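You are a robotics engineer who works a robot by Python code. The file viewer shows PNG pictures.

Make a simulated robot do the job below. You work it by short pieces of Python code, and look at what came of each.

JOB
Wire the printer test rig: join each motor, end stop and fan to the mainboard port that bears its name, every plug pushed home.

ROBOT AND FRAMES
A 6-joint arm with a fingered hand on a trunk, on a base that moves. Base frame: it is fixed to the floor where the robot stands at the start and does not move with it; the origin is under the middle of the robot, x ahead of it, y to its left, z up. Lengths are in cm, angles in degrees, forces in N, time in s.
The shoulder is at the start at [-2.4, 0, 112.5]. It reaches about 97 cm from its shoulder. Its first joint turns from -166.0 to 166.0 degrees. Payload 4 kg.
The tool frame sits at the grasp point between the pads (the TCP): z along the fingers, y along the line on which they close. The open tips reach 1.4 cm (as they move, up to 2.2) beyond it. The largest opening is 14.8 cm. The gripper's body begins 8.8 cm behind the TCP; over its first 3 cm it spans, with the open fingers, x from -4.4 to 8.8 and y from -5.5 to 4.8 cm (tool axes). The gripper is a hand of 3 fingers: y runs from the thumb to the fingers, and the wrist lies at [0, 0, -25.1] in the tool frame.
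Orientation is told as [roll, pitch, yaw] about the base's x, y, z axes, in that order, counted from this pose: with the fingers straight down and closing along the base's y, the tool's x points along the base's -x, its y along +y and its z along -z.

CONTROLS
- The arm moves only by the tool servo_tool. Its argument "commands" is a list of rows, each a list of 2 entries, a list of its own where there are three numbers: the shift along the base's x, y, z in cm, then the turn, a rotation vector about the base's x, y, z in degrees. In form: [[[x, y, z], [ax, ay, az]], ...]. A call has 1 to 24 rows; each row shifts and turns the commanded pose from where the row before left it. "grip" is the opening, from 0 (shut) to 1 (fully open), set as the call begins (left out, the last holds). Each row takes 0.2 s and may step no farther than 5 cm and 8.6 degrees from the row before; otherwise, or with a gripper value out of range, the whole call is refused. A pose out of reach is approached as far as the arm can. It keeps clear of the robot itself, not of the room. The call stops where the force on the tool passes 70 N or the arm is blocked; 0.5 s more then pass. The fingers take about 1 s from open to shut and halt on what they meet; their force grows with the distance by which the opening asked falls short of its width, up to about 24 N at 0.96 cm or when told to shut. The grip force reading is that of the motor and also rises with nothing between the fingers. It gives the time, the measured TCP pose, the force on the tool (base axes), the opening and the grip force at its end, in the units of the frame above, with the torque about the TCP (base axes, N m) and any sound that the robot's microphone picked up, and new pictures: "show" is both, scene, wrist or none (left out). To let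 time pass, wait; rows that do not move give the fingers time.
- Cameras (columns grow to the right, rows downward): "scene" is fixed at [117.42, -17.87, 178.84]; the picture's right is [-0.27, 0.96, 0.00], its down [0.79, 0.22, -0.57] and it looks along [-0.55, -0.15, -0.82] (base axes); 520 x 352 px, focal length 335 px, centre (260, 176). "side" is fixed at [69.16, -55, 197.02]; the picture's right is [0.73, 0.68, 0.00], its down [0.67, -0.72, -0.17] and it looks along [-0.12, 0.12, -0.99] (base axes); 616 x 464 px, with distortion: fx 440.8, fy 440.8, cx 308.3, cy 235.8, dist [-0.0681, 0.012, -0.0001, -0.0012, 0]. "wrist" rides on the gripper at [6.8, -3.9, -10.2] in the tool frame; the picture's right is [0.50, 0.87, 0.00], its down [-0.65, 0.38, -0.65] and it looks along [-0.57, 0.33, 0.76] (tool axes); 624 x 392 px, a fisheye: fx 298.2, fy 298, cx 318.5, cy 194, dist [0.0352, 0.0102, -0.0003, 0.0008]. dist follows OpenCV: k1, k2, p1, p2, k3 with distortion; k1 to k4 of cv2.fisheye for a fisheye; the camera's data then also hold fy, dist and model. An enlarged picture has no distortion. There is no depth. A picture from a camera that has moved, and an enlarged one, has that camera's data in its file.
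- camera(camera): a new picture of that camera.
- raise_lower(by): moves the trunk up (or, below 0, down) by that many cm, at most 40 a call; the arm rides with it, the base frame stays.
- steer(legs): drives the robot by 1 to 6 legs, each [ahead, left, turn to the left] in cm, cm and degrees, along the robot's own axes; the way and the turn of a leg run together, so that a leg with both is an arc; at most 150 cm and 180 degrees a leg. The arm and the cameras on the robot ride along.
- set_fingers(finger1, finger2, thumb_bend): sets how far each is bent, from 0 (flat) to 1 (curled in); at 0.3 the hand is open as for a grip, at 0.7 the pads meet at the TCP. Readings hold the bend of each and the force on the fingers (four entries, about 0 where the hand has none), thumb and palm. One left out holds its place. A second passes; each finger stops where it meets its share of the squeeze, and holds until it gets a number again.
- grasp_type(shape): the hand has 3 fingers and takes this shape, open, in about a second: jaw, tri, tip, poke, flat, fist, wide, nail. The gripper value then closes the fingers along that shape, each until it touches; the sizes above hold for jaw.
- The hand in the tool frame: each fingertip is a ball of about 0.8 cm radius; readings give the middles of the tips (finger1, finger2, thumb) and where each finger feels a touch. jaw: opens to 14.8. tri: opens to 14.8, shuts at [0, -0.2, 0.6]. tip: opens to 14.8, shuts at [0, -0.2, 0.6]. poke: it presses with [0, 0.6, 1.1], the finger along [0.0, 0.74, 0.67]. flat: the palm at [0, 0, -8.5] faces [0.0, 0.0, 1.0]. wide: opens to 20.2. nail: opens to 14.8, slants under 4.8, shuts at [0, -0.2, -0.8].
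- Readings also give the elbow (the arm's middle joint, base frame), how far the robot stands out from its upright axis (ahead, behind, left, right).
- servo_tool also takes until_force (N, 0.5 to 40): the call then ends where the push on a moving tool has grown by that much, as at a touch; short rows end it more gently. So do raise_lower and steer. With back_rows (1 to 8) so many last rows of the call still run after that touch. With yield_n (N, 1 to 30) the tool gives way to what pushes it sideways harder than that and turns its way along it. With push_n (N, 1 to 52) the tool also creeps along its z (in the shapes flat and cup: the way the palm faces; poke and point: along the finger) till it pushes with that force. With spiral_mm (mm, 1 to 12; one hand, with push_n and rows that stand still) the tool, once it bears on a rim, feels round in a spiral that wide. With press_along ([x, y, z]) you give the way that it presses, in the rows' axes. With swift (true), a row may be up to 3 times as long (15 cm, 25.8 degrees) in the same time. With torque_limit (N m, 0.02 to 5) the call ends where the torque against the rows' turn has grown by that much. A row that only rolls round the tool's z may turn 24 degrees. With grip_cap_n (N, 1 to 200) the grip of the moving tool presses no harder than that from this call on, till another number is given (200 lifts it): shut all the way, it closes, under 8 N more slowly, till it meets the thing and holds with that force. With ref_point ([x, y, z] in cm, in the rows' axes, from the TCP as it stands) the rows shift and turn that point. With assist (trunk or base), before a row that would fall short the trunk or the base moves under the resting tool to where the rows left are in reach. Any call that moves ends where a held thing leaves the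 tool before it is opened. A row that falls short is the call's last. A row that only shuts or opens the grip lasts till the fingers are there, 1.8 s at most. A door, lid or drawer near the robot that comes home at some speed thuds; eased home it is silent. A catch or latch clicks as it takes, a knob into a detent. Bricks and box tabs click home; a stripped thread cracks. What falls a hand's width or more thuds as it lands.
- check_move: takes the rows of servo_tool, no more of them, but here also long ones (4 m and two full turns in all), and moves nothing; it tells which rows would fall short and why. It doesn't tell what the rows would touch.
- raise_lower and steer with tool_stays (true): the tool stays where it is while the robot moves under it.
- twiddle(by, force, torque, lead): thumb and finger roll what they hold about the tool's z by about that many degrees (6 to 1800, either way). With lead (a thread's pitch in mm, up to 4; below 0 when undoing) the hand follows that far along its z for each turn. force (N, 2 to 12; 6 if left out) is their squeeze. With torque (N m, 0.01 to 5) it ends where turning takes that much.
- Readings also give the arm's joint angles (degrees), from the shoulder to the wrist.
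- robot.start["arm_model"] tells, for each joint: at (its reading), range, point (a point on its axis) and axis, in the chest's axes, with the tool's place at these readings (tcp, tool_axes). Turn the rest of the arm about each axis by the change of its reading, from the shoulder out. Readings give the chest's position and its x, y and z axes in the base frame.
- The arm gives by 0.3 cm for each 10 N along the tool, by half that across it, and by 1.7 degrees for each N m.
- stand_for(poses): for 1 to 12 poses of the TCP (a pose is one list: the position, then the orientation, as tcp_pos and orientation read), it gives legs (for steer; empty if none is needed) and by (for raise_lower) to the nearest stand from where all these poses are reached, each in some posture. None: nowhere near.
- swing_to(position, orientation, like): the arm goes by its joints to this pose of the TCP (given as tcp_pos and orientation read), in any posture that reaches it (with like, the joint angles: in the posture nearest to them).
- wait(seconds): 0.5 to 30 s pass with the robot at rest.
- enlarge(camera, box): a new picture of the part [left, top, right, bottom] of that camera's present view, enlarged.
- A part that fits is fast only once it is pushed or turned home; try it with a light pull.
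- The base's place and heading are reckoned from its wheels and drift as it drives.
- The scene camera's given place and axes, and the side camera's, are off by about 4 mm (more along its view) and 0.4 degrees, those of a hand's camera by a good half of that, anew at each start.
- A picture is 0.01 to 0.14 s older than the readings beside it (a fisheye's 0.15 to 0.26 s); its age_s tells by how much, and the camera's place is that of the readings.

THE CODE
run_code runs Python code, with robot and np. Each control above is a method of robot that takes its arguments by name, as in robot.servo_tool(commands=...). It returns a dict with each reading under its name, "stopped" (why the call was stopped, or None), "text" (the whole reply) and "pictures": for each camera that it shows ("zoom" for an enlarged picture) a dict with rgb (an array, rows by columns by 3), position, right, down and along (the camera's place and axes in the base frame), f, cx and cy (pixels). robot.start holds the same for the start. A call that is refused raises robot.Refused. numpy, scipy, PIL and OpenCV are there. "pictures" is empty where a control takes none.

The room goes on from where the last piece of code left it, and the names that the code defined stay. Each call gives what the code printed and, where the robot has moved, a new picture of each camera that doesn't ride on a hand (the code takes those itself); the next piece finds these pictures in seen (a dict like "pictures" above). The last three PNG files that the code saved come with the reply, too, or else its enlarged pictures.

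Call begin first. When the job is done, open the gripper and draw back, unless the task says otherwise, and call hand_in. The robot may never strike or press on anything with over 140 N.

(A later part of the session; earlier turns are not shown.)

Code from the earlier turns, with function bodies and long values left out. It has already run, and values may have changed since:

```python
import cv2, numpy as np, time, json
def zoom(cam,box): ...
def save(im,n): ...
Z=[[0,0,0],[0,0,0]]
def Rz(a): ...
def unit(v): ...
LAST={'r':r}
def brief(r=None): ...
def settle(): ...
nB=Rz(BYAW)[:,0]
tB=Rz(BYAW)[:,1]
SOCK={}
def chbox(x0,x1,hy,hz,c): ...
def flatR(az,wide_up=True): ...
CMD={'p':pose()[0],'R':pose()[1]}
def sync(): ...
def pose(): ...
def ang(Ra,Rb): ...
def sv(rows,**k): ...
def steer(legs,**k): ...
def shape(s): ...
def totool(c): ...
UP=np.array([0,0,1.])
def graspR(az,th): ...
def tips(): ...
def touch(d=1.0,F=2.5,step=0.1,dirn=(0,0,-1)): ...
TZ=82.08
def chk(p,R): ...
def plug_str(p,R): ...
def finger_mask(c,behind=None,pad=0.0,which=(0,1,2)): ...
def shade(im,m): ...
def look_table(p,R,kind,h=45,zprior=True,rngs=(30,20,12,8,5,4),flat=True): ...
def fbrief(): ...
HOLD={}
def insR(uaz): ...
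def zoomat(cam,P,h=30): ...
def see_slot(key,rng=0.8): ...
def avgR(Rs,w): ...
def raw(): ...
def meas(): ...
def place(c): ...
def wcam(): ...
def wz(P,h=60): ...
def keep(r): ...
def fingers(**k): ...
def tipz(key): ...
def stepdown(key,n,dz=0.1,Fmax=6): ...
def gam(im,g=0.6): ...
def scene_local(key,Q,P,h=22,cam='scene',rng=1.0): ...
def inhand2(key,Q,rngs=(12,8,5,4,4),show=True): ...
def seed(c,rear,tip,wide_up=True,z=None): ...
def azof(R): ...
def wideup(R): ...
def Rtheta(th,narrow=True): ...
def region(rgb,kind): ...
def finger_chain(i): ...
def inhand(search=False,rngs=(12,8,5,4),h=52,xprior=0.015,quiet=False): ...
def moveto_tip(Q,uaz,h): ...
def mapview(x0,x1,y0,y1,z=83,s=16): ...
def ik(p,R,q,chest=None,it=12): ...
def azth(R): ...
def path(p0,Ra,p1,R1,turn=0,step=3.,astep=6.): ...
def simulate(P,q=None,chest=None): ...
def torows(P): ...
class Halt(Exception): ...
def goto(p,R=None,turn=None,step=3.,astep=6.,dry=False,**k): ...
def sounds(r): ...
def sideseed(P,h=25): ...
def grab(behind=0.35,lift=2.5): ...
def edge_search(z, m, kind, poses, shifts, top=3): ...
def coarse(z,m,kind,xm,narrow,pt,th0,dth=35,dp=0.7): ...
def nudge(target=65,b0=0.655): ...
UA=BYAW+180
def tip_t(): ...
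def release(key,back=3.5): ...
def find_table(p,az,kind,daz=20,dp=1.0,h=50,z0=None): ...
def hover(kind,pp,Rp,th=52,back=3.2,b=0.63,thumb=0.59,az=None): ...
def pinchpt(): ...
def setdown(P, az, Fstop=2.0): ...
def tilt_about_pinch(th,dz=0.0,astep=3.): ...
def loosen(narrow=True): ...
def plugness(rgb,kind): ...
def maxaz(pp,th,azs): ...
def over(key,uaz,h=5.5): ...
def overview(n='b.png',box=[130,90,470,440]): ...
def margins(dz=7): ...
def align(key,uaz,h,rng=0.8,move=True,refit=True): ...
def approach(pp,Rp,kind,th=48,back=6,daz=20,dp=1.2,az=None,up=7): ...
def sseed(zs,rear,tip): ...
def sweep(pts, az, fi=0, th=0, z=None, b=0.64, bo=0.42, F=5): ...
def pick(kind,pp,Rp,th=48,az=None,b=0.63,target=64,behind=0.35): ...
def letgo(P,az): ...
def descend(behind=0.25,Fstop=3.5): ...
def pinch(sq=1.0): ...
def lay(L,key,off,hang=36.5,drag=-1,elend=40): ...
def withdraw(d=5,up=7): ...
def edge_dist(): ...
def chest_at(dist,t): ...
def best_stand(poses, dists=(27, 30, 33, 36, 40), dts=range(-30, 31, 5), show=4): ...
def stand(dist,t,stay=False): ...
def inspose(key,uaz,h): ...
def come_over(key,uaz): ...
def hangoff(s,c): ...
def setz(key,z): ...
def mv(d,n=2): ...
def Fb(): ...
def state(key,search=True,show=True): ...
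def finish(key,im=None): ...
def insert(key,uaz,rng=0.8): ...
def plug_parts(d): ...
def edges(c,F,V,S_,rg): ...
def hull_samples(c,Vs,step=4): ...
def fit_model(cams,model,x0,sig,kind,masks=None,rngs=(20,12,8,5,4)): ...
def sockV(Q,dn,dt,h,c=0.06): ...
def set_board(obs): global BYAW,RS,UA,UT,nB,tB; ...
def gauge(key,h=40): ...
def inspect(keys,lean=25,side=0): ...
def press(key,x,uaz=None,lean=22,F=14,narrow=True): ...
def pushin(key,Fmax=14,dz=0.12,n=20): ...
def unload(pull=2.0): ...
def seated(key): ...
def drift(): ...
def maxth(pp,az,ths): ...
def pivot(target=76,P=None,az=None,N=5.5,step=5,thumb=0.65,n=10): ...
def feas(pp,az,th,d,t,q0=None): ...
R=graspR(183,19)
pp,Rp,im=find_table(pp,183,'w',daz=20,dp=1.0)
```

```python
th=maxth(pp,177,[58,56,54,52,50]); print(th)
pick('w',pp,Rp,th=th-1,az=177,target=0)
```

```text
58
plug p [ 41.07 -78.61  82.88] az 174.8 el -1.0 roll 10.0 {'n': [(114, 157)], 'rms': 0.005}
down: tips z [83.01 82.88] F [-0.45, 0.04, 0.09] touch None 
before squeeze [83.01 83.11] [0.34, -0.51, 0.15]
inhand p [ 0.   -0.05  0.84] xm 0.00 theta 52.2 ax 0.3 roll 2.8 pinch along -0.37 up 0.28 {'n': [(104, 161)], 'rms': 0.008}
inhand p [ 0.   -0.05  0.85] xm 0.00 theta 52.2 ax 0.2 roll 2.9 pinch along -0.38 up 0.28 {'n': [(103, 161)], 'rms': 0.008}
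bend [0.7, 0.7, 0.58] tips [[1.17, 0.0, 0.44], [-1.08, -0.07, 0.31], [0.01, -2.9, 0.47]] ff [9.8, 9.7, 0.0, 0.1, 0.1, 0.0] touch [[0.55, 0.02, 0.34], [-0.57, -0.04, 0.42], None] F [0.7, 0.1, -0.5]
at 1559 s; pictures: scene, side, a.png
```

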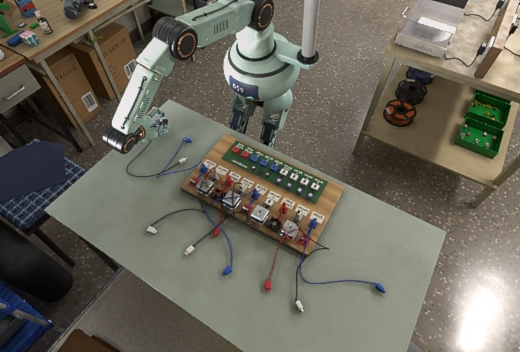

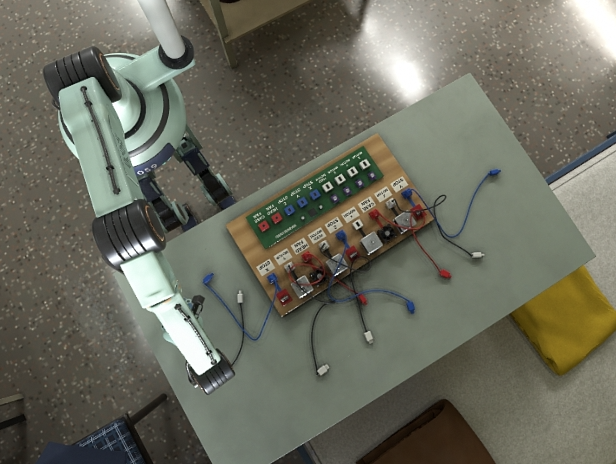

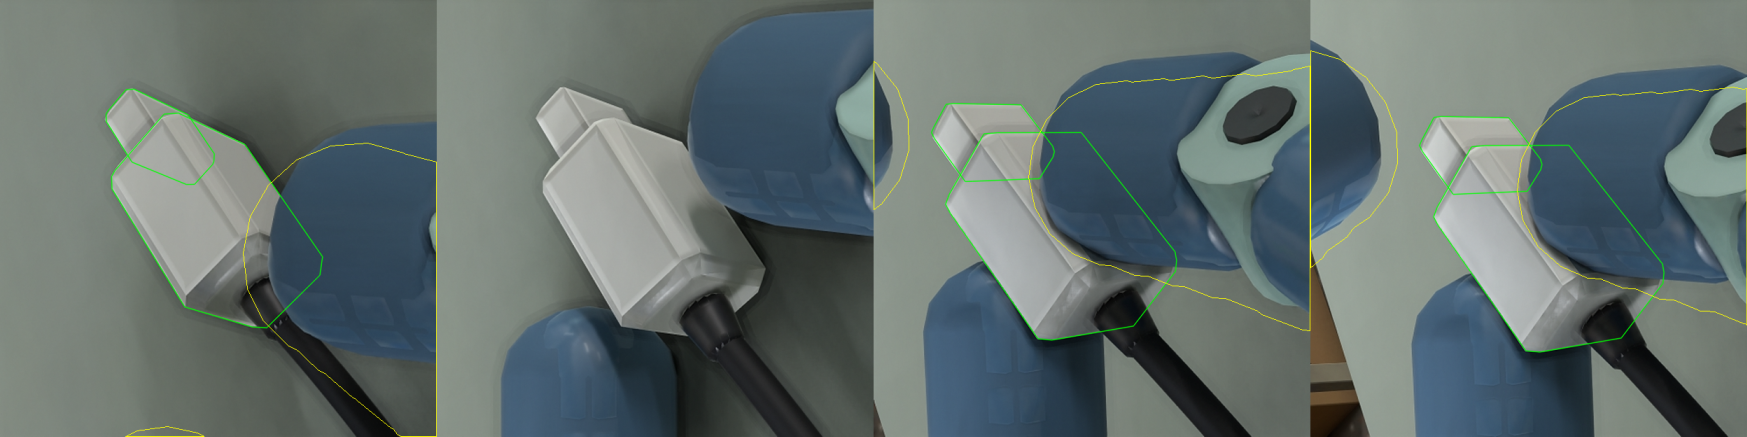

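```python
goto(pose()[0]+[2,0,3],step=1)
for az in (150,177,200):
    try: print(az,goto(np.array([45,-78,85.]),graspR(az,-38),dry=True))
    except Halt as e: print(az,e)
save(pivot(72,P=[45,-78],az=177,thumb=0.645),'a.png'); fbrief()
```

```text
150 no path [(0, [14.0, 32.0, 0.0, 135.0, 177.0, 33.0, -177.0], -13, 84, np.float64(0.002)), (1, [14.0, 32.0, 0.0, 135.0, -183.0, 33.0, -177.0], -78, 29, np.float64(0.002))]
177 [(0, [25.0, 34.0, 0.0, 130.0, 131.0, 34.0, -166.0], 6, 36, np.float64(0.001))]
200 [(0, [30.0, 37.0, 0.0, 121.0, 94.0, 38.0, -154.0], 13, 22, np.float64(0.001))]
stands: tip z 81.79 [0.02, 0.26, 4.98] [11.2, 10.9, 0.0, 0.0, 0.0, 0.1]
  th -34 theta 56.6 lean -0.8 along -0.30 up 0.18 [0.06, 0.28, 4.45] 0.0 [(64, 159)]
  th -29 theta 61.7 lean -1.0 along -0.28 up 0.19 [0.7, 0.06, 5.01] 0.0 [(69, 156)]
  th -24 theta 67.1 lean -1.5 along -0.28 up 0.22 [1.84, 0.16, 3.42] 0.0 [(71, 151)]
  th -19 theta 72.2 lean -1.5 along -0.26 up 0.22 [1.32, 0.26, 5.99] 0.1 [(73, 152)]
inhand p [0.06 0.1  0.78] xm 0.06 theta 60.5 ax -0.3 roll 1.8 pinch along -0.40 up 0.17 {'n': [(96, 155)], 'rms': 0.008}
bend [0.7, 0.7, 0.59] tips [[1.1, 0.09, 0.34], [-1.1, 0.2, 0.35], [0.02, -2.65, 0.58]] ff [9.9, 10.2, 0.0, 0.0, 0.0, 0.1] touch [[0.7, 0.1, 0.38], [-0.48, 0.04, 0.41], None] F [0.6, -0.3, 0.7]
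at 1579 s; pictures: scene, side, a.png
```

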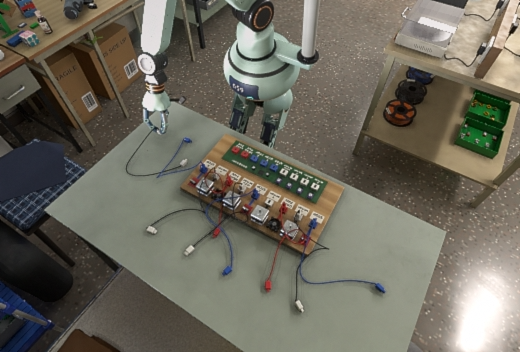

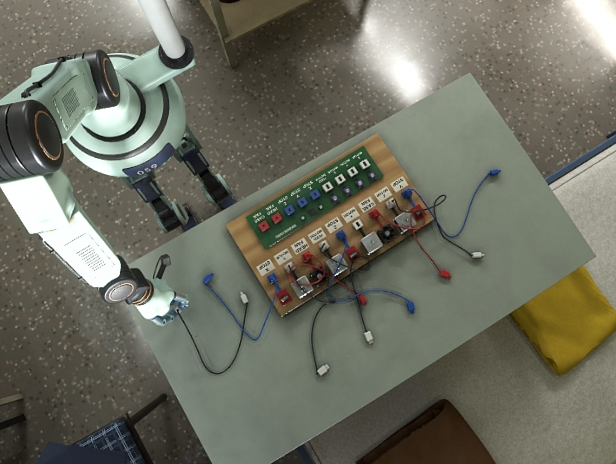

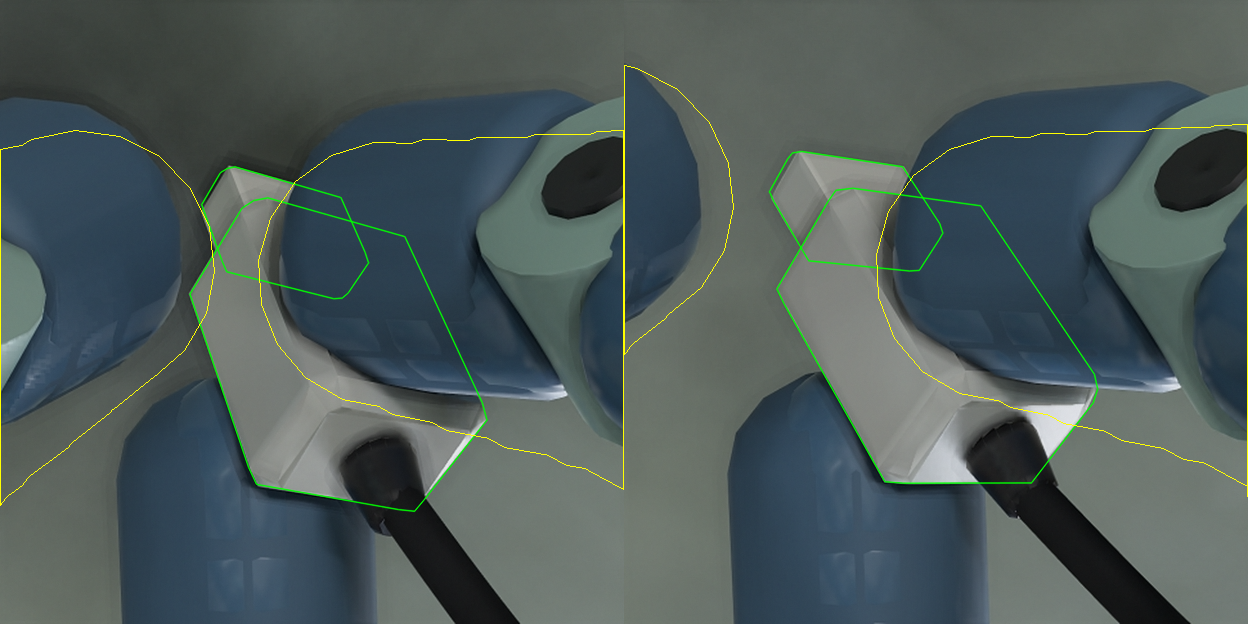

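```python
goto(np.array([55,-76,100.]),graspR(185,-28),step=1.2,until_force=4)
goto(np.array([66,-72,113.]),graspR(180,-35),step=1.0,until_force=4); settle(); brief()
zc=zoomat('scene',np.array([60,-69,90.]),50); save(zc['rgb'],'b.png')
```

```text
t 1594.8 p [65.97, -72.09, 112.89] o [34.6, 0.1, -89.8] F [-0.1, -0.6, 0.1] T [0.04, -0.03, 0.03] w 1.45 ff 9.5 q [5.4, 18.7, 0.0, 88.2, 23.0, 35.0, -37.0]   []
at 1595 s; pictures: scene, side, b.png
```

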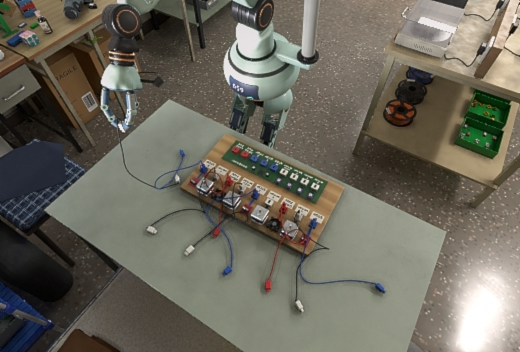

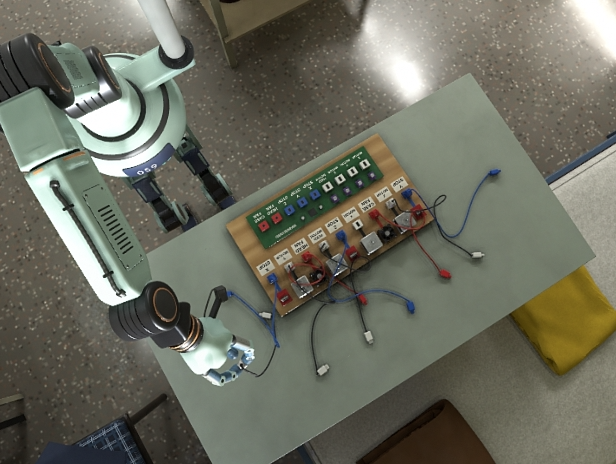

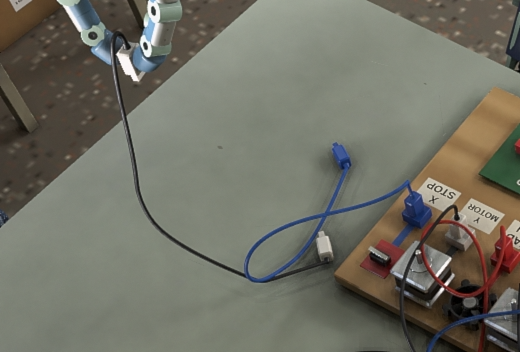

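```python
goto(np.array([74,-74,118.]),graspR(175,-42),step=0.8,until_force=3); settle(); brief()
zc=zoomat('scene',np.array([65,-69,88.]),40); save(zc['rgb'],'a.png')
goto(np.array([75,-73,127.]),graspR(170,-42),step=0.8,until_force=3); keep(robot.wait(seconds=1.5)); brief()
zc=zoomat('scene',np.array([65,-69,88.]),40); save(zc['rgb'],'b.png')
```

```text
t 1599.9 p [74.19, -74.0, 118.07] o [42.1, 0.0, -94.9] F [0.0, 0.1, -0.3] T [0.01, 0.04, -0.03] w 1.51 ff 9.8 q [3.6, 26.1, 0.0, 70.7, 17.9, 35.8, -25.6]   []
t 1605.4 p [75.01, -73.02, 127.02] o [41.9, 0.0, -99.9] F [0.0, -0.7, -0.7] T [0.01, 0.0, 0.0] w 1.51 ff 10.1 q [0.9, 26.7, 0.0, 54.8, 6.6, 49.4, -9.6]   []
at 1605 s; pictures: scene, side, a.png, b.png
```

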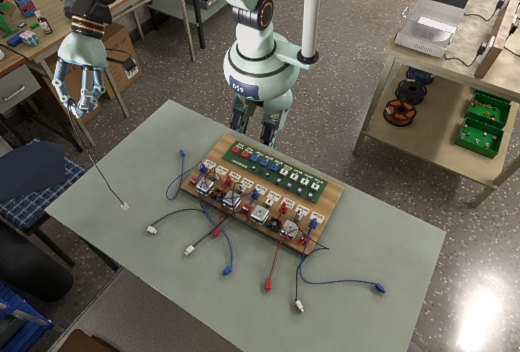

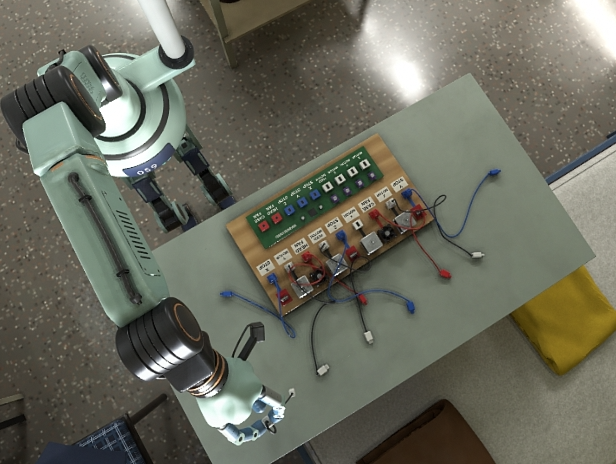

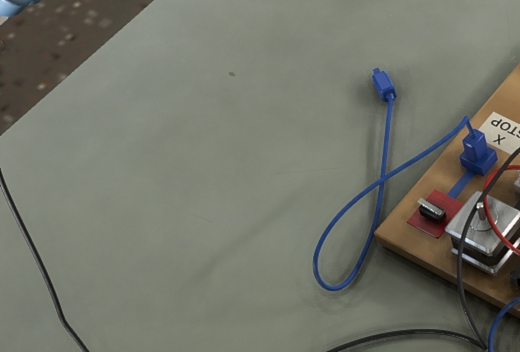

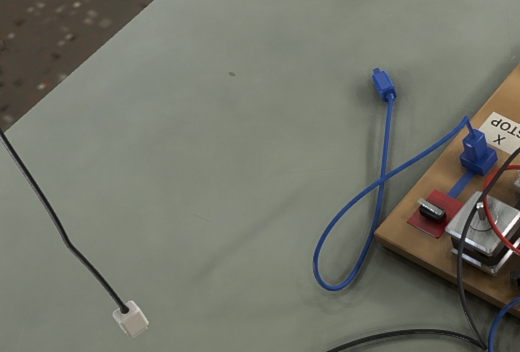

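```python
goto(np.array([74,-72,128.]),graspR(UA,-42),step=1)
stand(29,-15); keep(robot.wait(seconds=3)); brief(); save(inhand(),'a.png')
```

```text
base [13.71, -19.94, -16.3] None
stand [ 28.9 -15.4]
t 1613.6 p [82.78, -38.88, 128.0] o [42.1, 0.0, -105.8] F [1.0, -0.1, -0.8] T [0.01, 0.0, 0.0] w 1.51 ff 10.0 q [-1.7, 23.9, 0.0, 57.8, -1.0, 48.5, 1.2]   []
inhand p [0.09 0.06 0.73] xm 0.10 theta 59.3 ax -0.8 roll 1.6 pinch along -0.38 up 0.12 {'n': [(96, 155)], 'rms': 0.008}
at 1614 s; pictures: scene, side, a.png
```

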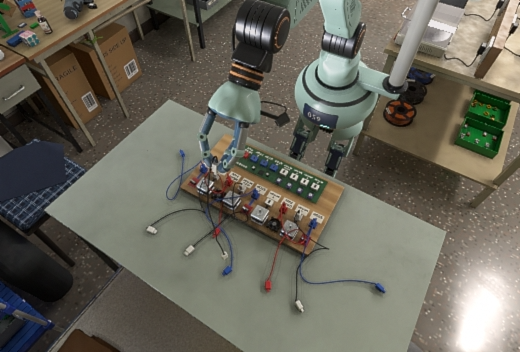

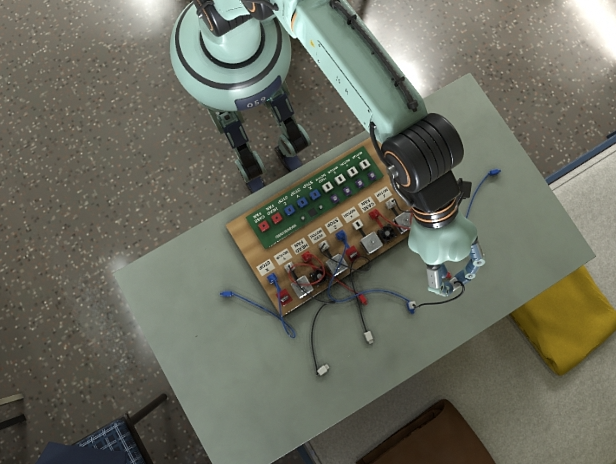

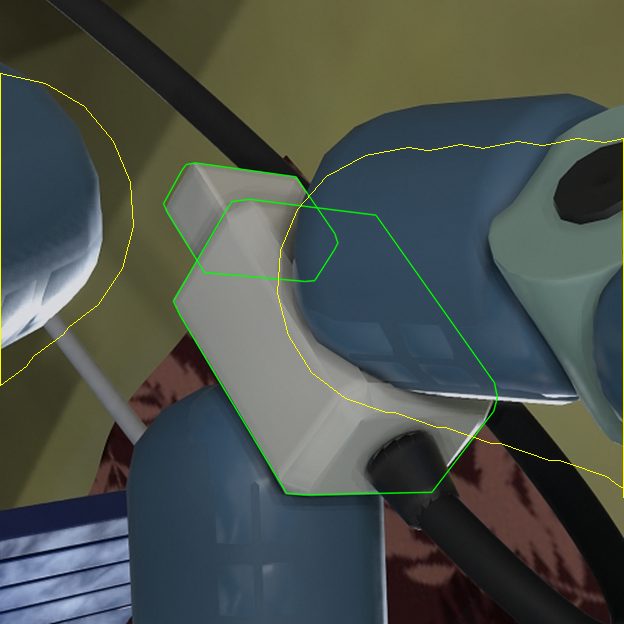

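```python
o=hangoff((412,305),(225,255))
lay([94,-32],'dXM',o[:2],hang=-o[2]-0.5)
come_over('dXM',UA); save(align('dXM',UA,4,rng=1.4),'a.png'); overview()
```

```text
hangs at [ 86.55 -37.84  90.53] [0.07, 0.07] [  3.77   1.04 -37.47]
(np.float64(43.830661299113366), 40, -45.3, 64, 7, [-33.0, 51.0, 0.0, 77.0, -48.0, 27.0, 73.0])
(np.float64(43.35036913635034), 36, -45.3, 60, 8, [-35.0, 47.0, 0.0, 86.0, -58.0, 25.0, 85.0])
(np.float64(42.51210980101219), 33, -45.3, 54, 10, [-37.0, 44.0, 0.0, 92.0, -65.0, 24.0, 94.0])
(np.float64(42.44653041631463), 27, -45.3, 43, 12, [-41.0, 40.0, 0.0, 103.0, -78.0, 24.0, 112.0])
base [-5.52, -45.54, -17.0] None
stand [ 40.3 -45.3]
t 1644.6 p [63.09, -31.11, 93.07] o [30.6, 1.1, -107.2] F [0.5, 0.1, 0.3] T [-0.04, -0.02, 0.0] w 1.51 ff 9.4 q [-33.4, 44.7, 0.0, 77.2, -40.4, 30.8, 64.4]   []
descent ends [-32.81  51.36   0.    77.12 -48.86  25.89  73.49] margin 67 jump 1 err 0.001
inhand p [0.1  0.07 0.72] xm 0.10 theta 59.7 ax -1.1 roll 0.6 pinch along -0.36 up 0.13 {'n': [(97, 155)], 'rms': 0.01}
slot [ 63.86 -32.52  85.03] 0.98 moved [ 0.34 -1.3 ] tip-slot n,t,z [-0.68  1.19  5.5 ] axis [ 0. -0. -1.]
at 1646 s; pictures: scene, side, a.png, b.png
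```

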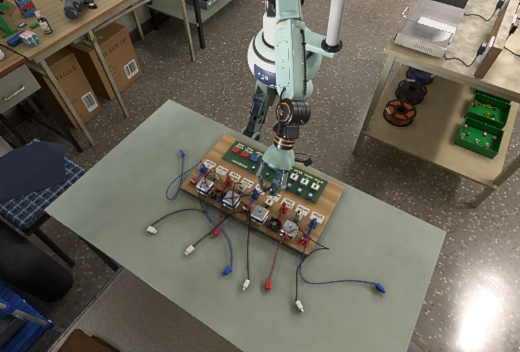

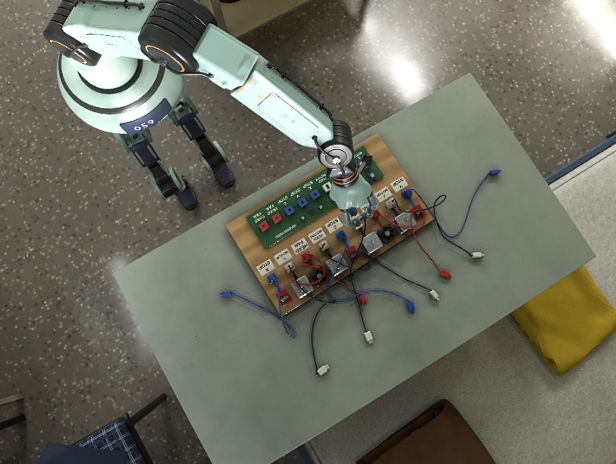

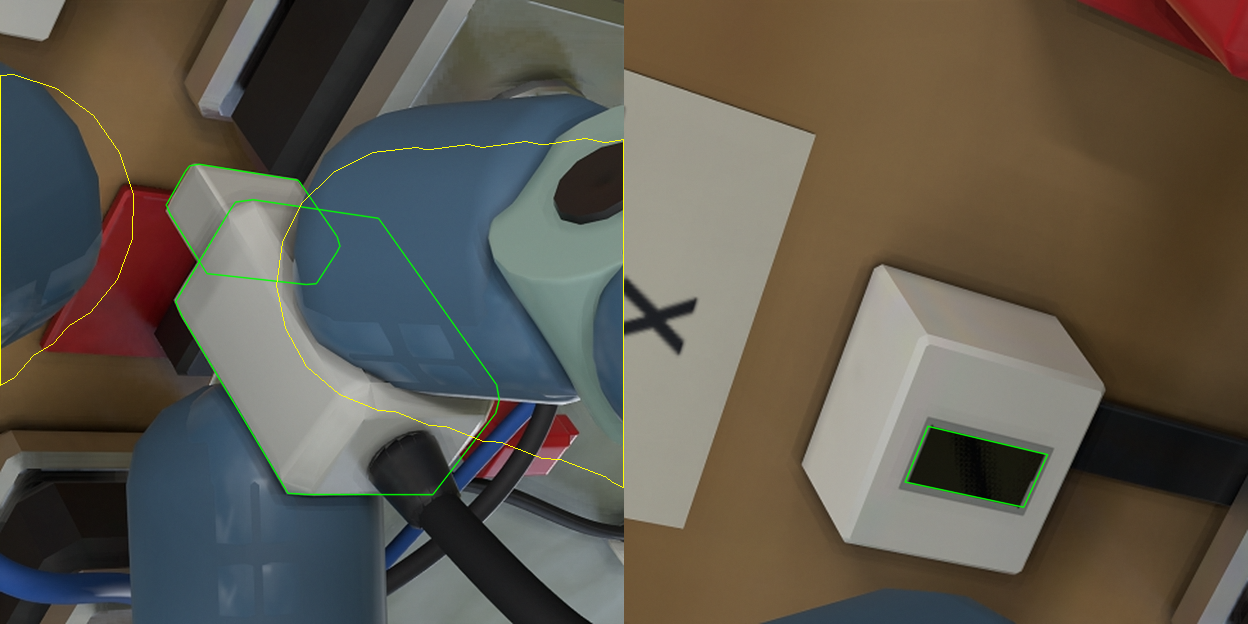

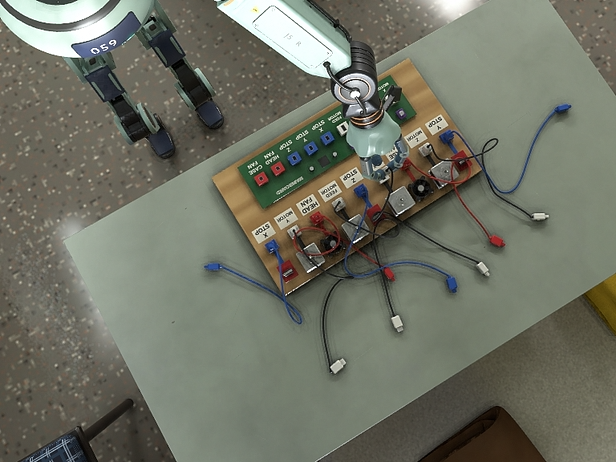

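```python
fingers(thumb_bend=0.607); insert('dXM',UA)
```

```text
inhand p [0.08 0.08 0.76] xm 0.08 theta 59.4 ax -1.2 roll 1.1 pinch along -0.38 up 0.16 {'n': [(96, 155)], 'rms': 0.009}
slot [ 63.87 -32.41  85.03] 0.98 moved [0.01 0.1 ] tip-slot n,t,z [ 0.07 -0.07  4.03] axis [-0. -0. -1.]
inhand p [0.09 0.08 0.74] xm 0.09 theta 59.9 ax -1.1 roll 0.9 pinch along -0.37 up 0.15 {'n': [(97, 156)], 'rms': 0.01}
slot [ 63.89 -32.42  85.03] 0.98 moved [ 0.03 -0.01] tip-slot n,t,z [-0.01  0.02  2.41] axis [ 0.01 -0.   -1.  ]
0.15:-0.0(0.2,0.4) 0.14:1.3(0.2,0.7) -0.07:2.1(0.1,0.5) -0.13:3.1(0.4,0.1) -0.16:4.3(-0.2,0.7) -0.20:5.9(-0.2,1.6)[-4,-0 d-0.13] -0.23:7.4(-0.4,0.2)[-6,3 d-0.27] -0.20:8.2(-1.1,0.5)[-6,3 d-0.28] -0.18:8.8(-1.7,0.3)[-5,3 d-0.20] -0.29:10.2(-2.0,0.7)[-5,4 d-0.26] -0.41:8.8(-2.9,1.6)[-6,6 d-0.42] -0.54:9.7(-3.6,1.6)[-6,6 d-0.50] -0.57:11.7(-4.0,2.9)[-5,6 d-0.52] -0.51:12.1(-3.9,3.5)['heard: snap'] -0.54:13.0(-4.6,4.0) -0.63:14.4(-4.6,4.1)
pull 11.8 8.5 6.2 3.2 2.2 0.7 0.9 -0.9 -1.1 -2.5
dXM gap 0.19 tilt -5.7 -4.4 shift [-0.01  0.07 -0.06] [(363, 377)] 0.007
seated dXM 9
at 1675 s; pictures: scene, side, a.png
```

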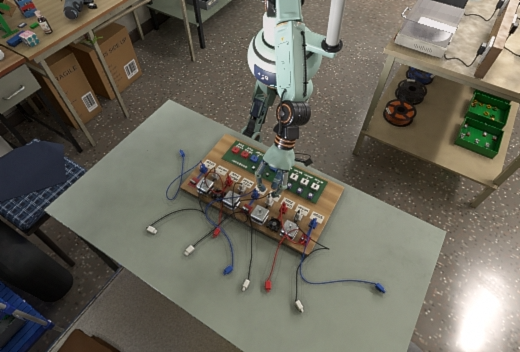

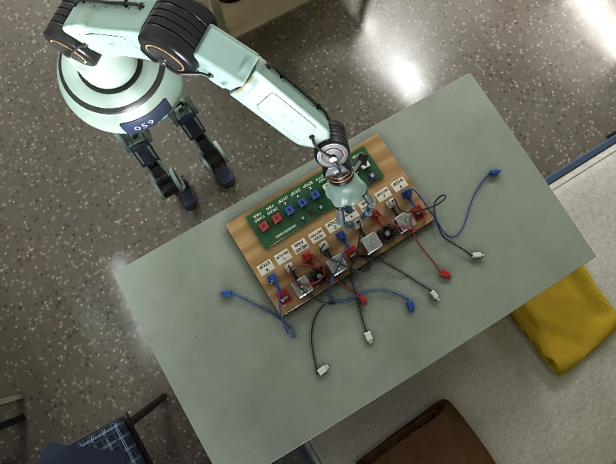

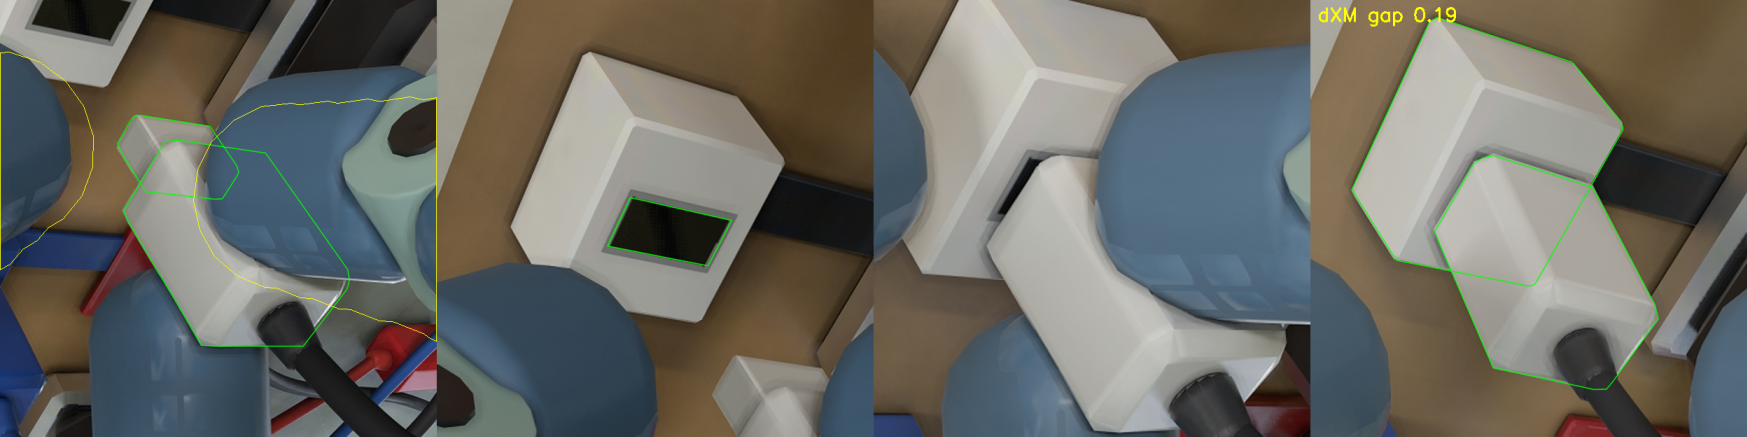

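```python
x,im=gauge('dXM'); press('dXM',x,F=14.5); x,im2=gauge('dXM'); save(np.hstack([im,im2]),'a.png')
```

```text
dXM gap 0.20 tilt -5.8 -4.3 shift [-0.01  0.07 -0.06] [(364, 377)] 0.007
bend [0.69, 0.69, 0.59] tips [[1.2, 0.31, 0.49], [-1.14, 0.4, 0.51], [0.0, -2.7, 0.5]] ff [10.4, 9.0, 0.0, 0.1, 0.0, 0.0] touch [[0.66, 0.39, 0.52], [-0.66, 0.43, 0.52], None] F [3.5, 0.6, 1.8]
[3.94 1.87 2.2 ]
-0.02:3.8(3.0,1.3) -0.03:5.2(2.1,0.5) -0.05:6.9(2.4,1.0) -0.24:8.4(1.8,-0.1) -0.18:9.4(2.3,-0.1) -0.24:10.6(2.5,-0.0) -0.29:11.8(3.2,0.4) -0.47:11.9(2.1,-0.2) -0.57:13.6(2.2,-0.1) -0.58:14.4(1.5,-0.0)
dXM gap 0.02 tilt -1.7 0.9 shift [0.01 0.05 0.07] [(336, 358)] 0.008
dXM gap 0.01 tilt -1.6 0.8 shift [0.01 0.05 0.07] [(336, 358)] 0.008
at 1697 s; pictures: scene, side, a.png
```

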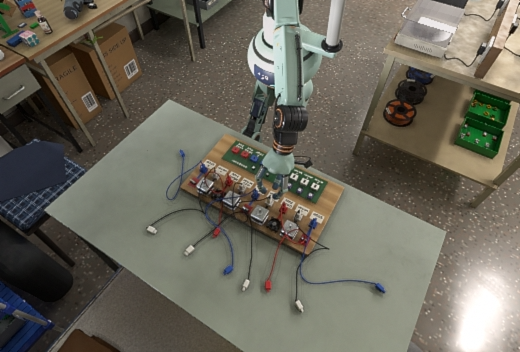

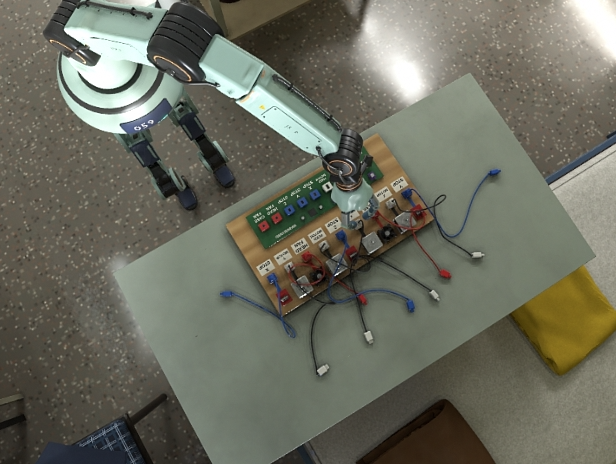

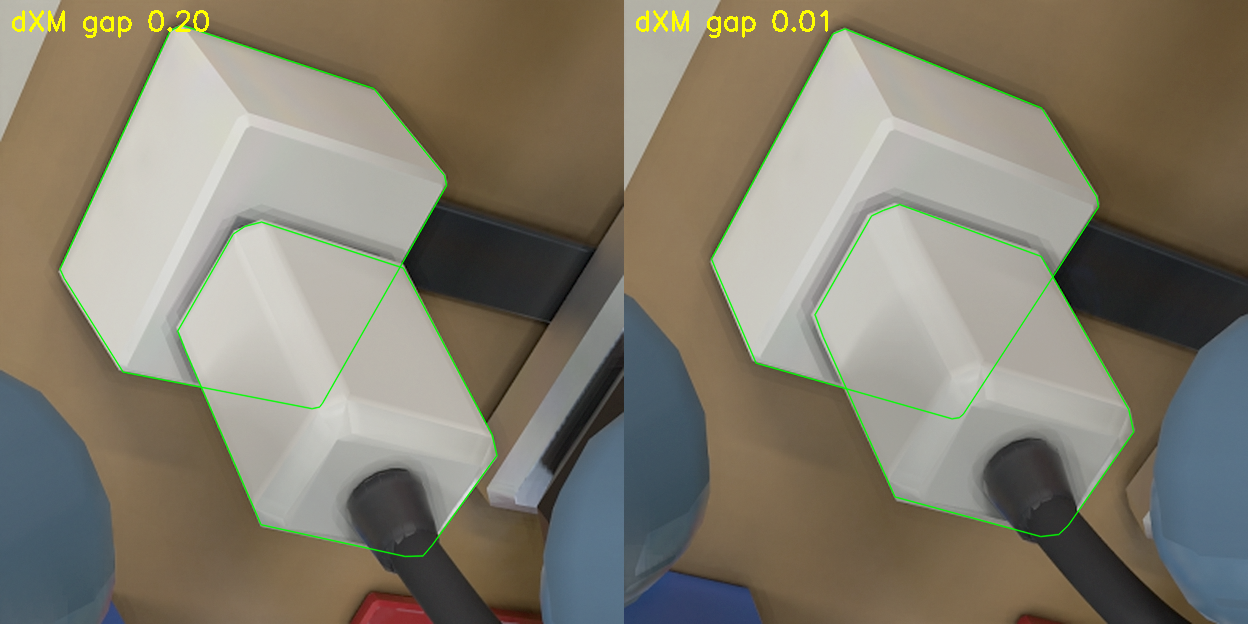

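```python
withdraw()
fingers(finger1=0.5,finger2=0.5,thumb_bend=0.5)
obs={}; ims=[]
for key in ['mXM','mFM','mYS','mCF']:
    R=graspR(UA,-20); goto(SOCK[key]+[0,0,7.5]-R[:,2]*2.0,R,until_force=4); settle()
    Q,sc,im=see_slot(key,1.2); print(key,Q,Q-SOCK[key],sc); obs[key]=Q; ims.append(wcam()['rgb'])
save(np.vstack([np.hstack(ims[:2]),np.hstack(ims[2:])]),'a.png')
obs['dXM']=SOCK['dXM'].copy()
```

```text
mXM [ 54.88 -18.82  85.8 ] [0.24 0.3  0.  ] 0.9769719839096069
mFM [ 51.51 -30.05  85.8 ] [0.01 0.27 0.  ] 0.9768073558807373
mYS [ 49.29 -37.57  85.8 ] [-0.12  0.23  0.  ] 0.9208656549453735
mCF [ 45.92 -48.77  85.8 ] [-0.35  0.24  0.  ] 0.884884774684906
at 1726 s; pictures: scene, side, a.png
```

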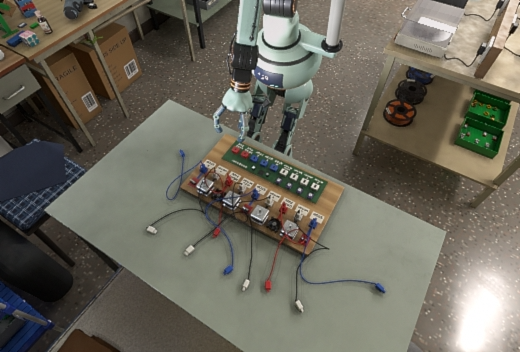

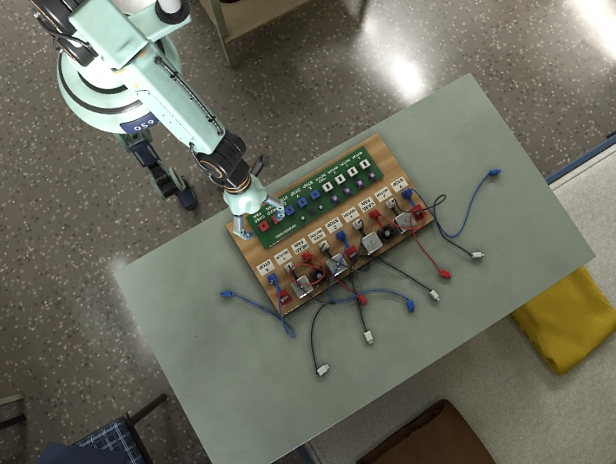

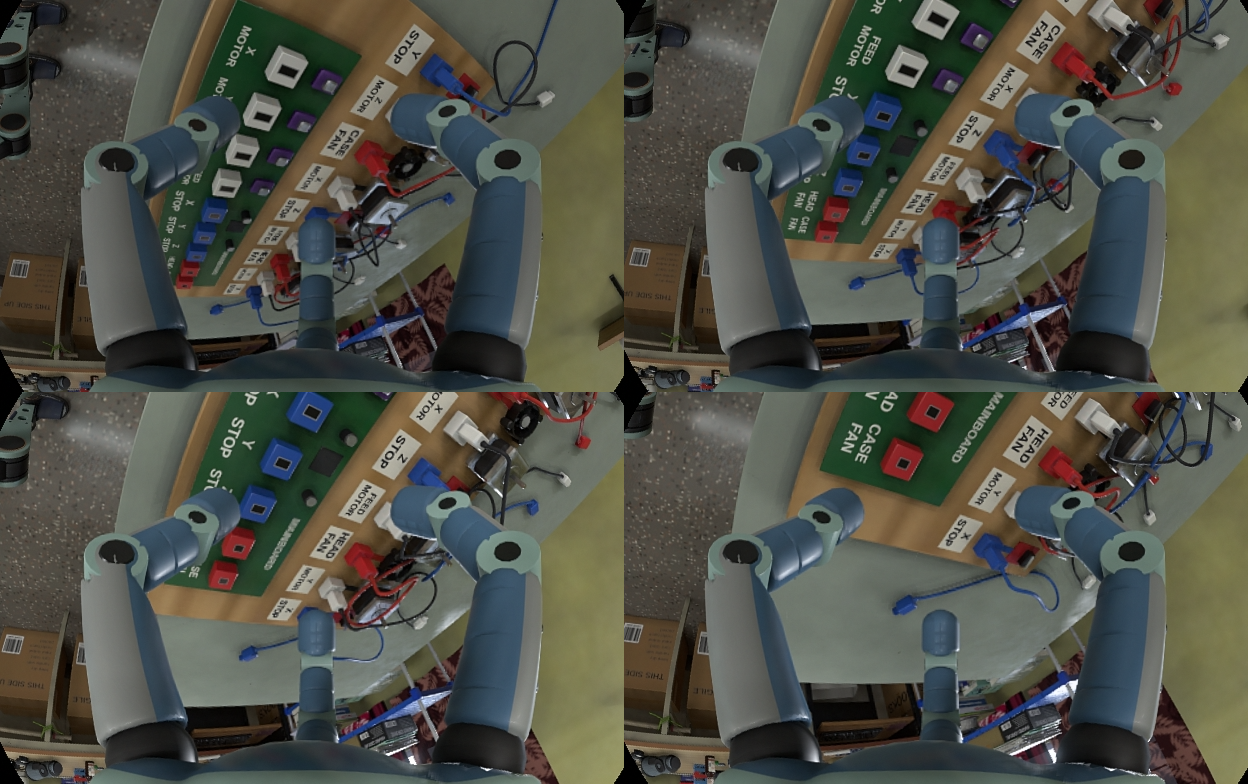

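```python
set_board(obs); print(drift())
z1=zoom('side',[290,215,450,335]); save(z1['rgb'],'a.png')
z2=zoom('side',[370,160,510,290]); save(z2['rgb'],'b.png')
z3=zoom('scene',[170,170,290,270]); save(z3['rgb'],'c.png')
```

```text
board yaw -16.66 residuals [[0.02, 0.12], [-0.0, 0.04], [-0.0, -0.05], [-0.04, -0.1], [0.02, -0.01]]
[ 0.72 -2.31  0.  ]
at 1726 s; pictures: a.png, b.png, c.png
```

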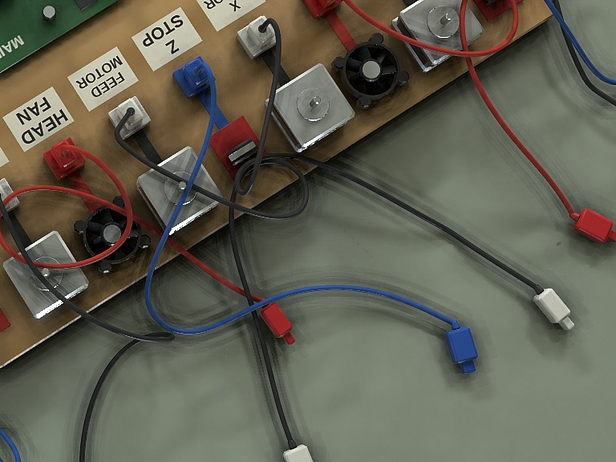

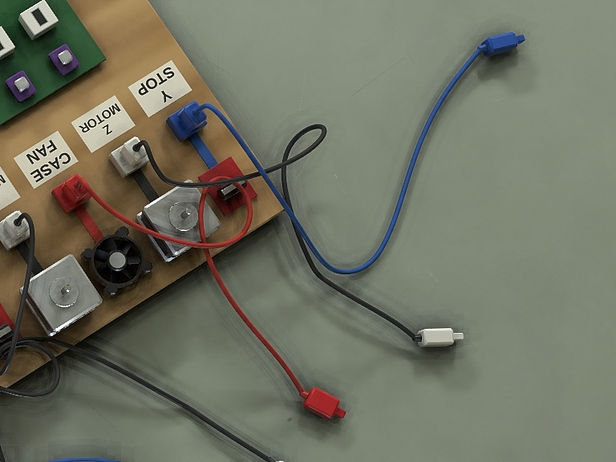

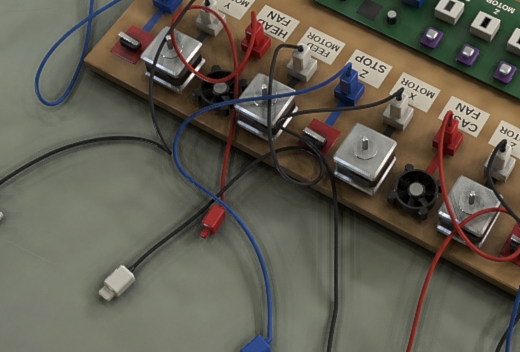

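```python
def best_ride(poses,dists=(28,32,36,40),ts=range(-60,21,8),show=4):
    d0,t0=edge_dist(); out=[]
    for d in dists:
        for t in list(ts)+[round(t0,1)]:
            ch=chest_at(d,t); w=ch[0]-np.array(LAST['r']['chest position']); a=(pose()[0]+w,pose()[1]); q=np.array(LAST['r']['joint angles'],float); M=99; J=0; ok=True; qs=[]
            for b in poses:
                da=(azth(b[1])[0]-azth(a[1])[0]+180)%360-180
                for tn in (0,-1 if da>0 else 1):
                    qe,m,j,e=simulate(path(*a,*b,tn,6,12),q,ch)
                    if m>3 and e<0.01 and j<70: break
                else: ok=False; break
                q=qe; a=b; M=min(M,m); J=max(J,j); qs.append(qe.round(0).tolist())
            if ok: out.append((round(min(M,25)+min(min(abs(x[5]) for x in qs),25)-0.1*np.hypot(d-d0,t-t0)-0.2*J,1),d,t,round(M),round(J),qs[1 if len(qs)>1 else 0],qs[-1]))
    out.sort(key=lambda x:-x[0])
    for o in out[:show]: print(o)
    return out[0][1:3]
def pushin(key,Fmax=14.5,dz=0.12,n=22):
    snap=False; log=[]; corr=np.zeros(3); after=0; X=pose()[1][:,0].copy(); X[2]=0; X=unit(X); Y=np.cross(UP,X)
    for i in range(n):
        r=keep(robot.servo_tool(commands=[[[float(corr[0]),float(corr[1]),-dz],[0,0,0]],Z,Z])); CMD['p']=CMD['p']+corr+[0,0,-dz]
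        F=Fb(); Fw=np.array(r['mean force']); th=r['finger forces'][4]; s='%.2f:%.1f(%.1f,%.1f)'%(tipz(key),F[2],F[0],F[1])+('T%.0f'%th if th>1 else ''); after+=snap
        if sounds(r): s+=str(sounds(r)); snap=snap or 'snap' in r['text']
        rel=lambda f,db: np.clip(0.03*np.sign(f)*max(abs(f)-db,0),-0.06,0.06)
        corr=X*rel(Fw@X,0.5)+Y*rel(Fw@Y,1.5 if snap else 2.5)
        if not snap and F[2]>5:
            p0,R0_=HOLD['p'].copy(),HOLD['R'].copy(); im,tilt,e=state(key,search=False,show=False); HOLD['tilt']=tilt
            s+='[%.0f,%.0f d%.2f]'%(*tilt,e[2])
            if HOLD['q']['n'][0][0]>35:
                ty=(tilt[0]*nB+tilt[1]*tB)@Y
                if abs(Fw@Y)<2.5: corr-=Y*np.sign(ty)*np.clip(abs(ty)-3,0,5)*0.02
            else: HOLD['p'],HOLD['R']=p0,R0_
            if abs(tilt).max()>16: log.append(s+' tipped'); break
        log.append(s)
        if r['stopped']: log.append(r['stopped']); break
        if F[2]-min(th,5)>(14 if snap else Fmax) or after>=7: break
    print(' '.join(log)); return snap
def anchor(name): return SOCK['d'+name]+[0,0,3.0]
def sph(name,azim,el,r): return anchor(name)+r*(np.cos(np.radians(el))*Rz(azim)[:,0]+np.sin(np.radians(el))*UP)
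pp,Rp=sseed(z1,(543,295),(570,327))
az=azof(Rp)
import time; t0=time.time()
d,t=best_ride([(pp+[0,0,14],graspR(az,38)),(pp,graspR(az,48)),(pp+[0,0,8],graspR(az,30))]); print(time.time()-t0)
```

```text
p [ 90.6  -31.99  82.88] az -8.1 el -0.0 roll 0.0
(np.float64(36.7), 28, 20, 26, 33, [24.0, 68.0, 0.0, 53.0, 75.0, 27.0, 86.0], [22.0, 70.0, 0.0, 28.0, 22.0, 51.0, 140.0])
(np.float64(30.9), 28, 12, 29, 46, [18.0, 63.0, 0.0, 65.0, 92.0, 21.0, 72.0], [16.0, 60.0, 0.0, 47.0, 22.0, 40.0, 143.0])
(np.float64(19.9), 28, 4, 22, 65, [11.0, 60.0, 0.0, 72.0, 111.0, 16.0, 57.0], [9.0, 56.0, 0.0, 56.0, 18.0, 34.0, 150.0])
(np.float64(15.7), 32, 4, 16, 52, [10.0, 66.0, 0.0, 58.0, 82.0, 15.0, 86.0], [9.0, 66.0, 0.0, 33.0, 13.0, 45.0, 156.0])
15.750440835952759
at 1726 s; pictures: none, as the robot has not moved
```

```python
goto(pose()[0]+[3,8,20],graspR(UA,-10),step=2.5)
stand(36,17); stand(28.5,17)
R=graspR(az,35); print(goto(pp+[-5,0,18],R,dry=True)); goto(pp+[-5,0,18],R)
pp,Rp,im=approach(pp,Rp,'w',th=48,dp=2.0,up=7,back=5); save(im,'a.png'); save(wcam()['rgb'],'b.png')
```

```text
base [15.66, 12.91, -17.1] None
stand [36.1 16.7]
base [22.91, 11.39, -16.9] None
stand [28.7 17.3]
[(0, [23.0, 47.0, 0.0, 58.0, 32.0, 41.0, 129.0], 32, 5, np.float64(0.002))]
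t 1747.1 p [87.02, -31.46, 86.24] o [-48.0, 0.1, 81.8] F [-0.9, 0.1, 0.3] T [-0.01, -0.01, -0.01] w 3.75 ff 0.1 q [23.4, 58.7, 0.0, 68.8, 87.3, 25.3, 72.6]   []
found p [ 90.45 -33.18  82.83] az -10.4 el -1.1 roll -1.1 {'n': [(153, 165)], 'rms': 0.006}
at 1747 s; pictures: scene, side, a.png, b.png
```

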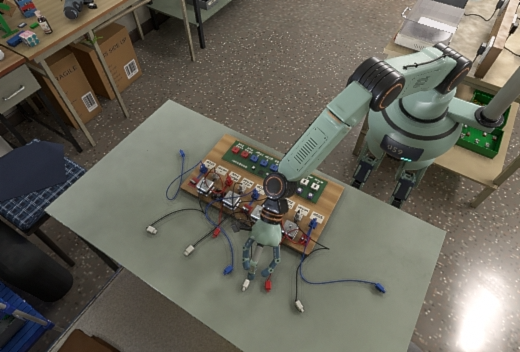

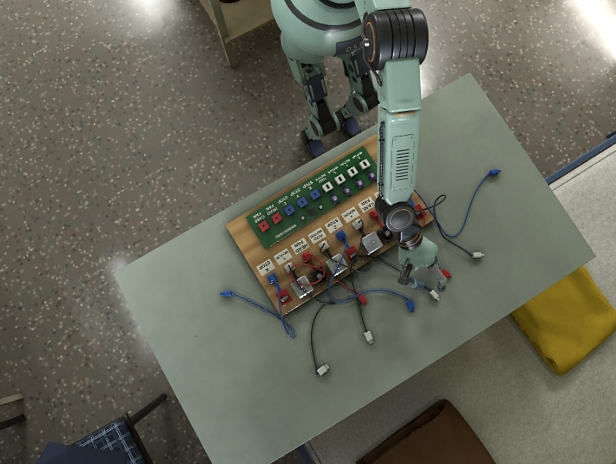

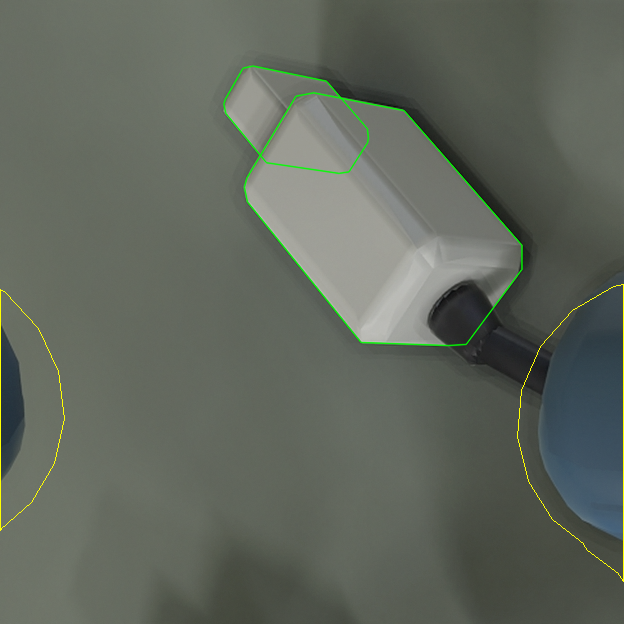

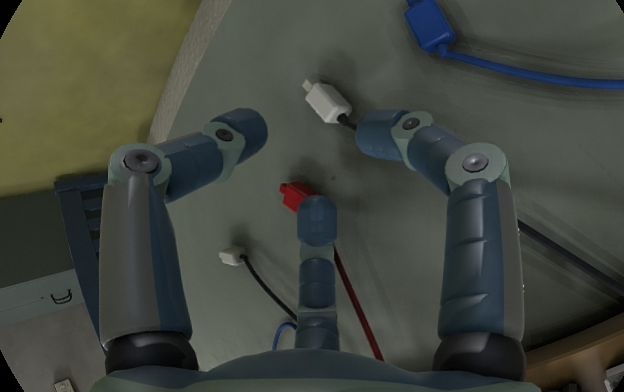

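```python
pick('w',pp,Rp,th=50,target=0)
goto(pose()[0]+[-2,0,4],graspR(azth(pose()[1])[0],30),step=1,until_force=4)
for az in (60,90,120,164,200,240,270):
    try: print(az,goto(np.array([86,-32,87.]),graspR(az,-42),dry=True))
    except Halt as e: print(az,e)
```

```text
plug p [ 90.38 -33.3   82.82] az -10.2 el -1.1 roll -1.3 {'n': [(117, 163)], 'rms': 0.006}
down: tips z [82.91 82.96] F [-0.15, 0.26, -0.14] touch None 
before squeeze [82.89 82.78] [-0.29, -0.01, 0.26]
inhand p [-0.02 -0.2   0.75] xm -0.02 theta 47.2 ax 0.6 roll 2.1 pinch along -0.47 up 0.08 {'n': [(101, 163)], 'rms': 0.007}
inhand p [-0.02 -0.2   0.76] xm -0.02 theta 47.1 ax 0.6 roll 2.2 pinch along -0.47 up 0.08 {'n': [(99, 163)], 'rms': 0.008}
bend [0.7, 0.7, 0.59] tips [[1.07, 0.11, 0.38], [-1.14, 0.02, 0.33], [0.01, -2.81, 0.64]] ff [9.5, 9.5, 0.0, 0.1, 0.0, 0.0] touch [[0.62, 0.1, 0.33], [-0.63, 0.02, 0.46], None] F [-0.6, 0.0, 0.4]
60 no path [(0, [5.0, 93.0, 0.0, -11.0, -37.0, 96.0, 95.0], -13, 40, np.float64(0.342)), (-1, [5.0, 83.0, 0.0, 10.0, -38.0, 88.0, 462.0], -290, 24, np.float64(0.32))]
90 no path [(0, [6.0, 72.0, 0.0, 33.0, -46.0, 58.0, 89.0], 3, 25, np.float64(0.336)), (-1, [6.0, 92.0, 0.0, -9.0, -39.0, 74.0, 433.0], -261, 12, np.float64(0.321))]
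120 no path [(0, [11.0, 109.0, 0.0, -42.0, -21.0, 70.0, 34.0], -44, 20, np.float64(0.322)), (-1, [11.0, 109.0, 0.0, -42.0, -21.0, 70.0, 394.0], -222, 12, np.float64(0.324))]
164 no path [(0, [22.0, 56.0, 0.0, 69.0, 67.0, 18.0, -82.0], 6, 26, np.float64(0.322)), (-1, [22.0, 111.0, 0.0, -45.0, 18.0, 68.0, 338.0], -166, 17, np.float64(0.345))]
200 no path [(0, [28.0, 71.0, 0.0, 37.0, 51.0, 56.0, 269.0], -105, 24, np.float64(0.362)), (1, [28.0, 71.0, 0.0, 37.0, 51.0, 56.0, -91.0], 10, 17, np.float64(0.33))]
240 no path [(0, [29.0, 81.0, 0.0, 15.0, 39.0, 91.0, 249.0], -77, 17, np.float64(0.492)), (1, [29.0, 69.0, 0.0, 39.0, 39.0, 82.0, -119.0], -4, 40, np.float64(0.354))]
270 no path [(0, [26.0, 93.0, 0.0, -11.0, 28.0, 120.0, 230.0], -58, 36, np.float64(0.609)), (1, [26.0, 68.0, 0.0, 39.0, 26.0, 96.0, -141.0], -15, 51, np.float64(0.595))]
at 1760 s; pictures: scene, side, a.png
```

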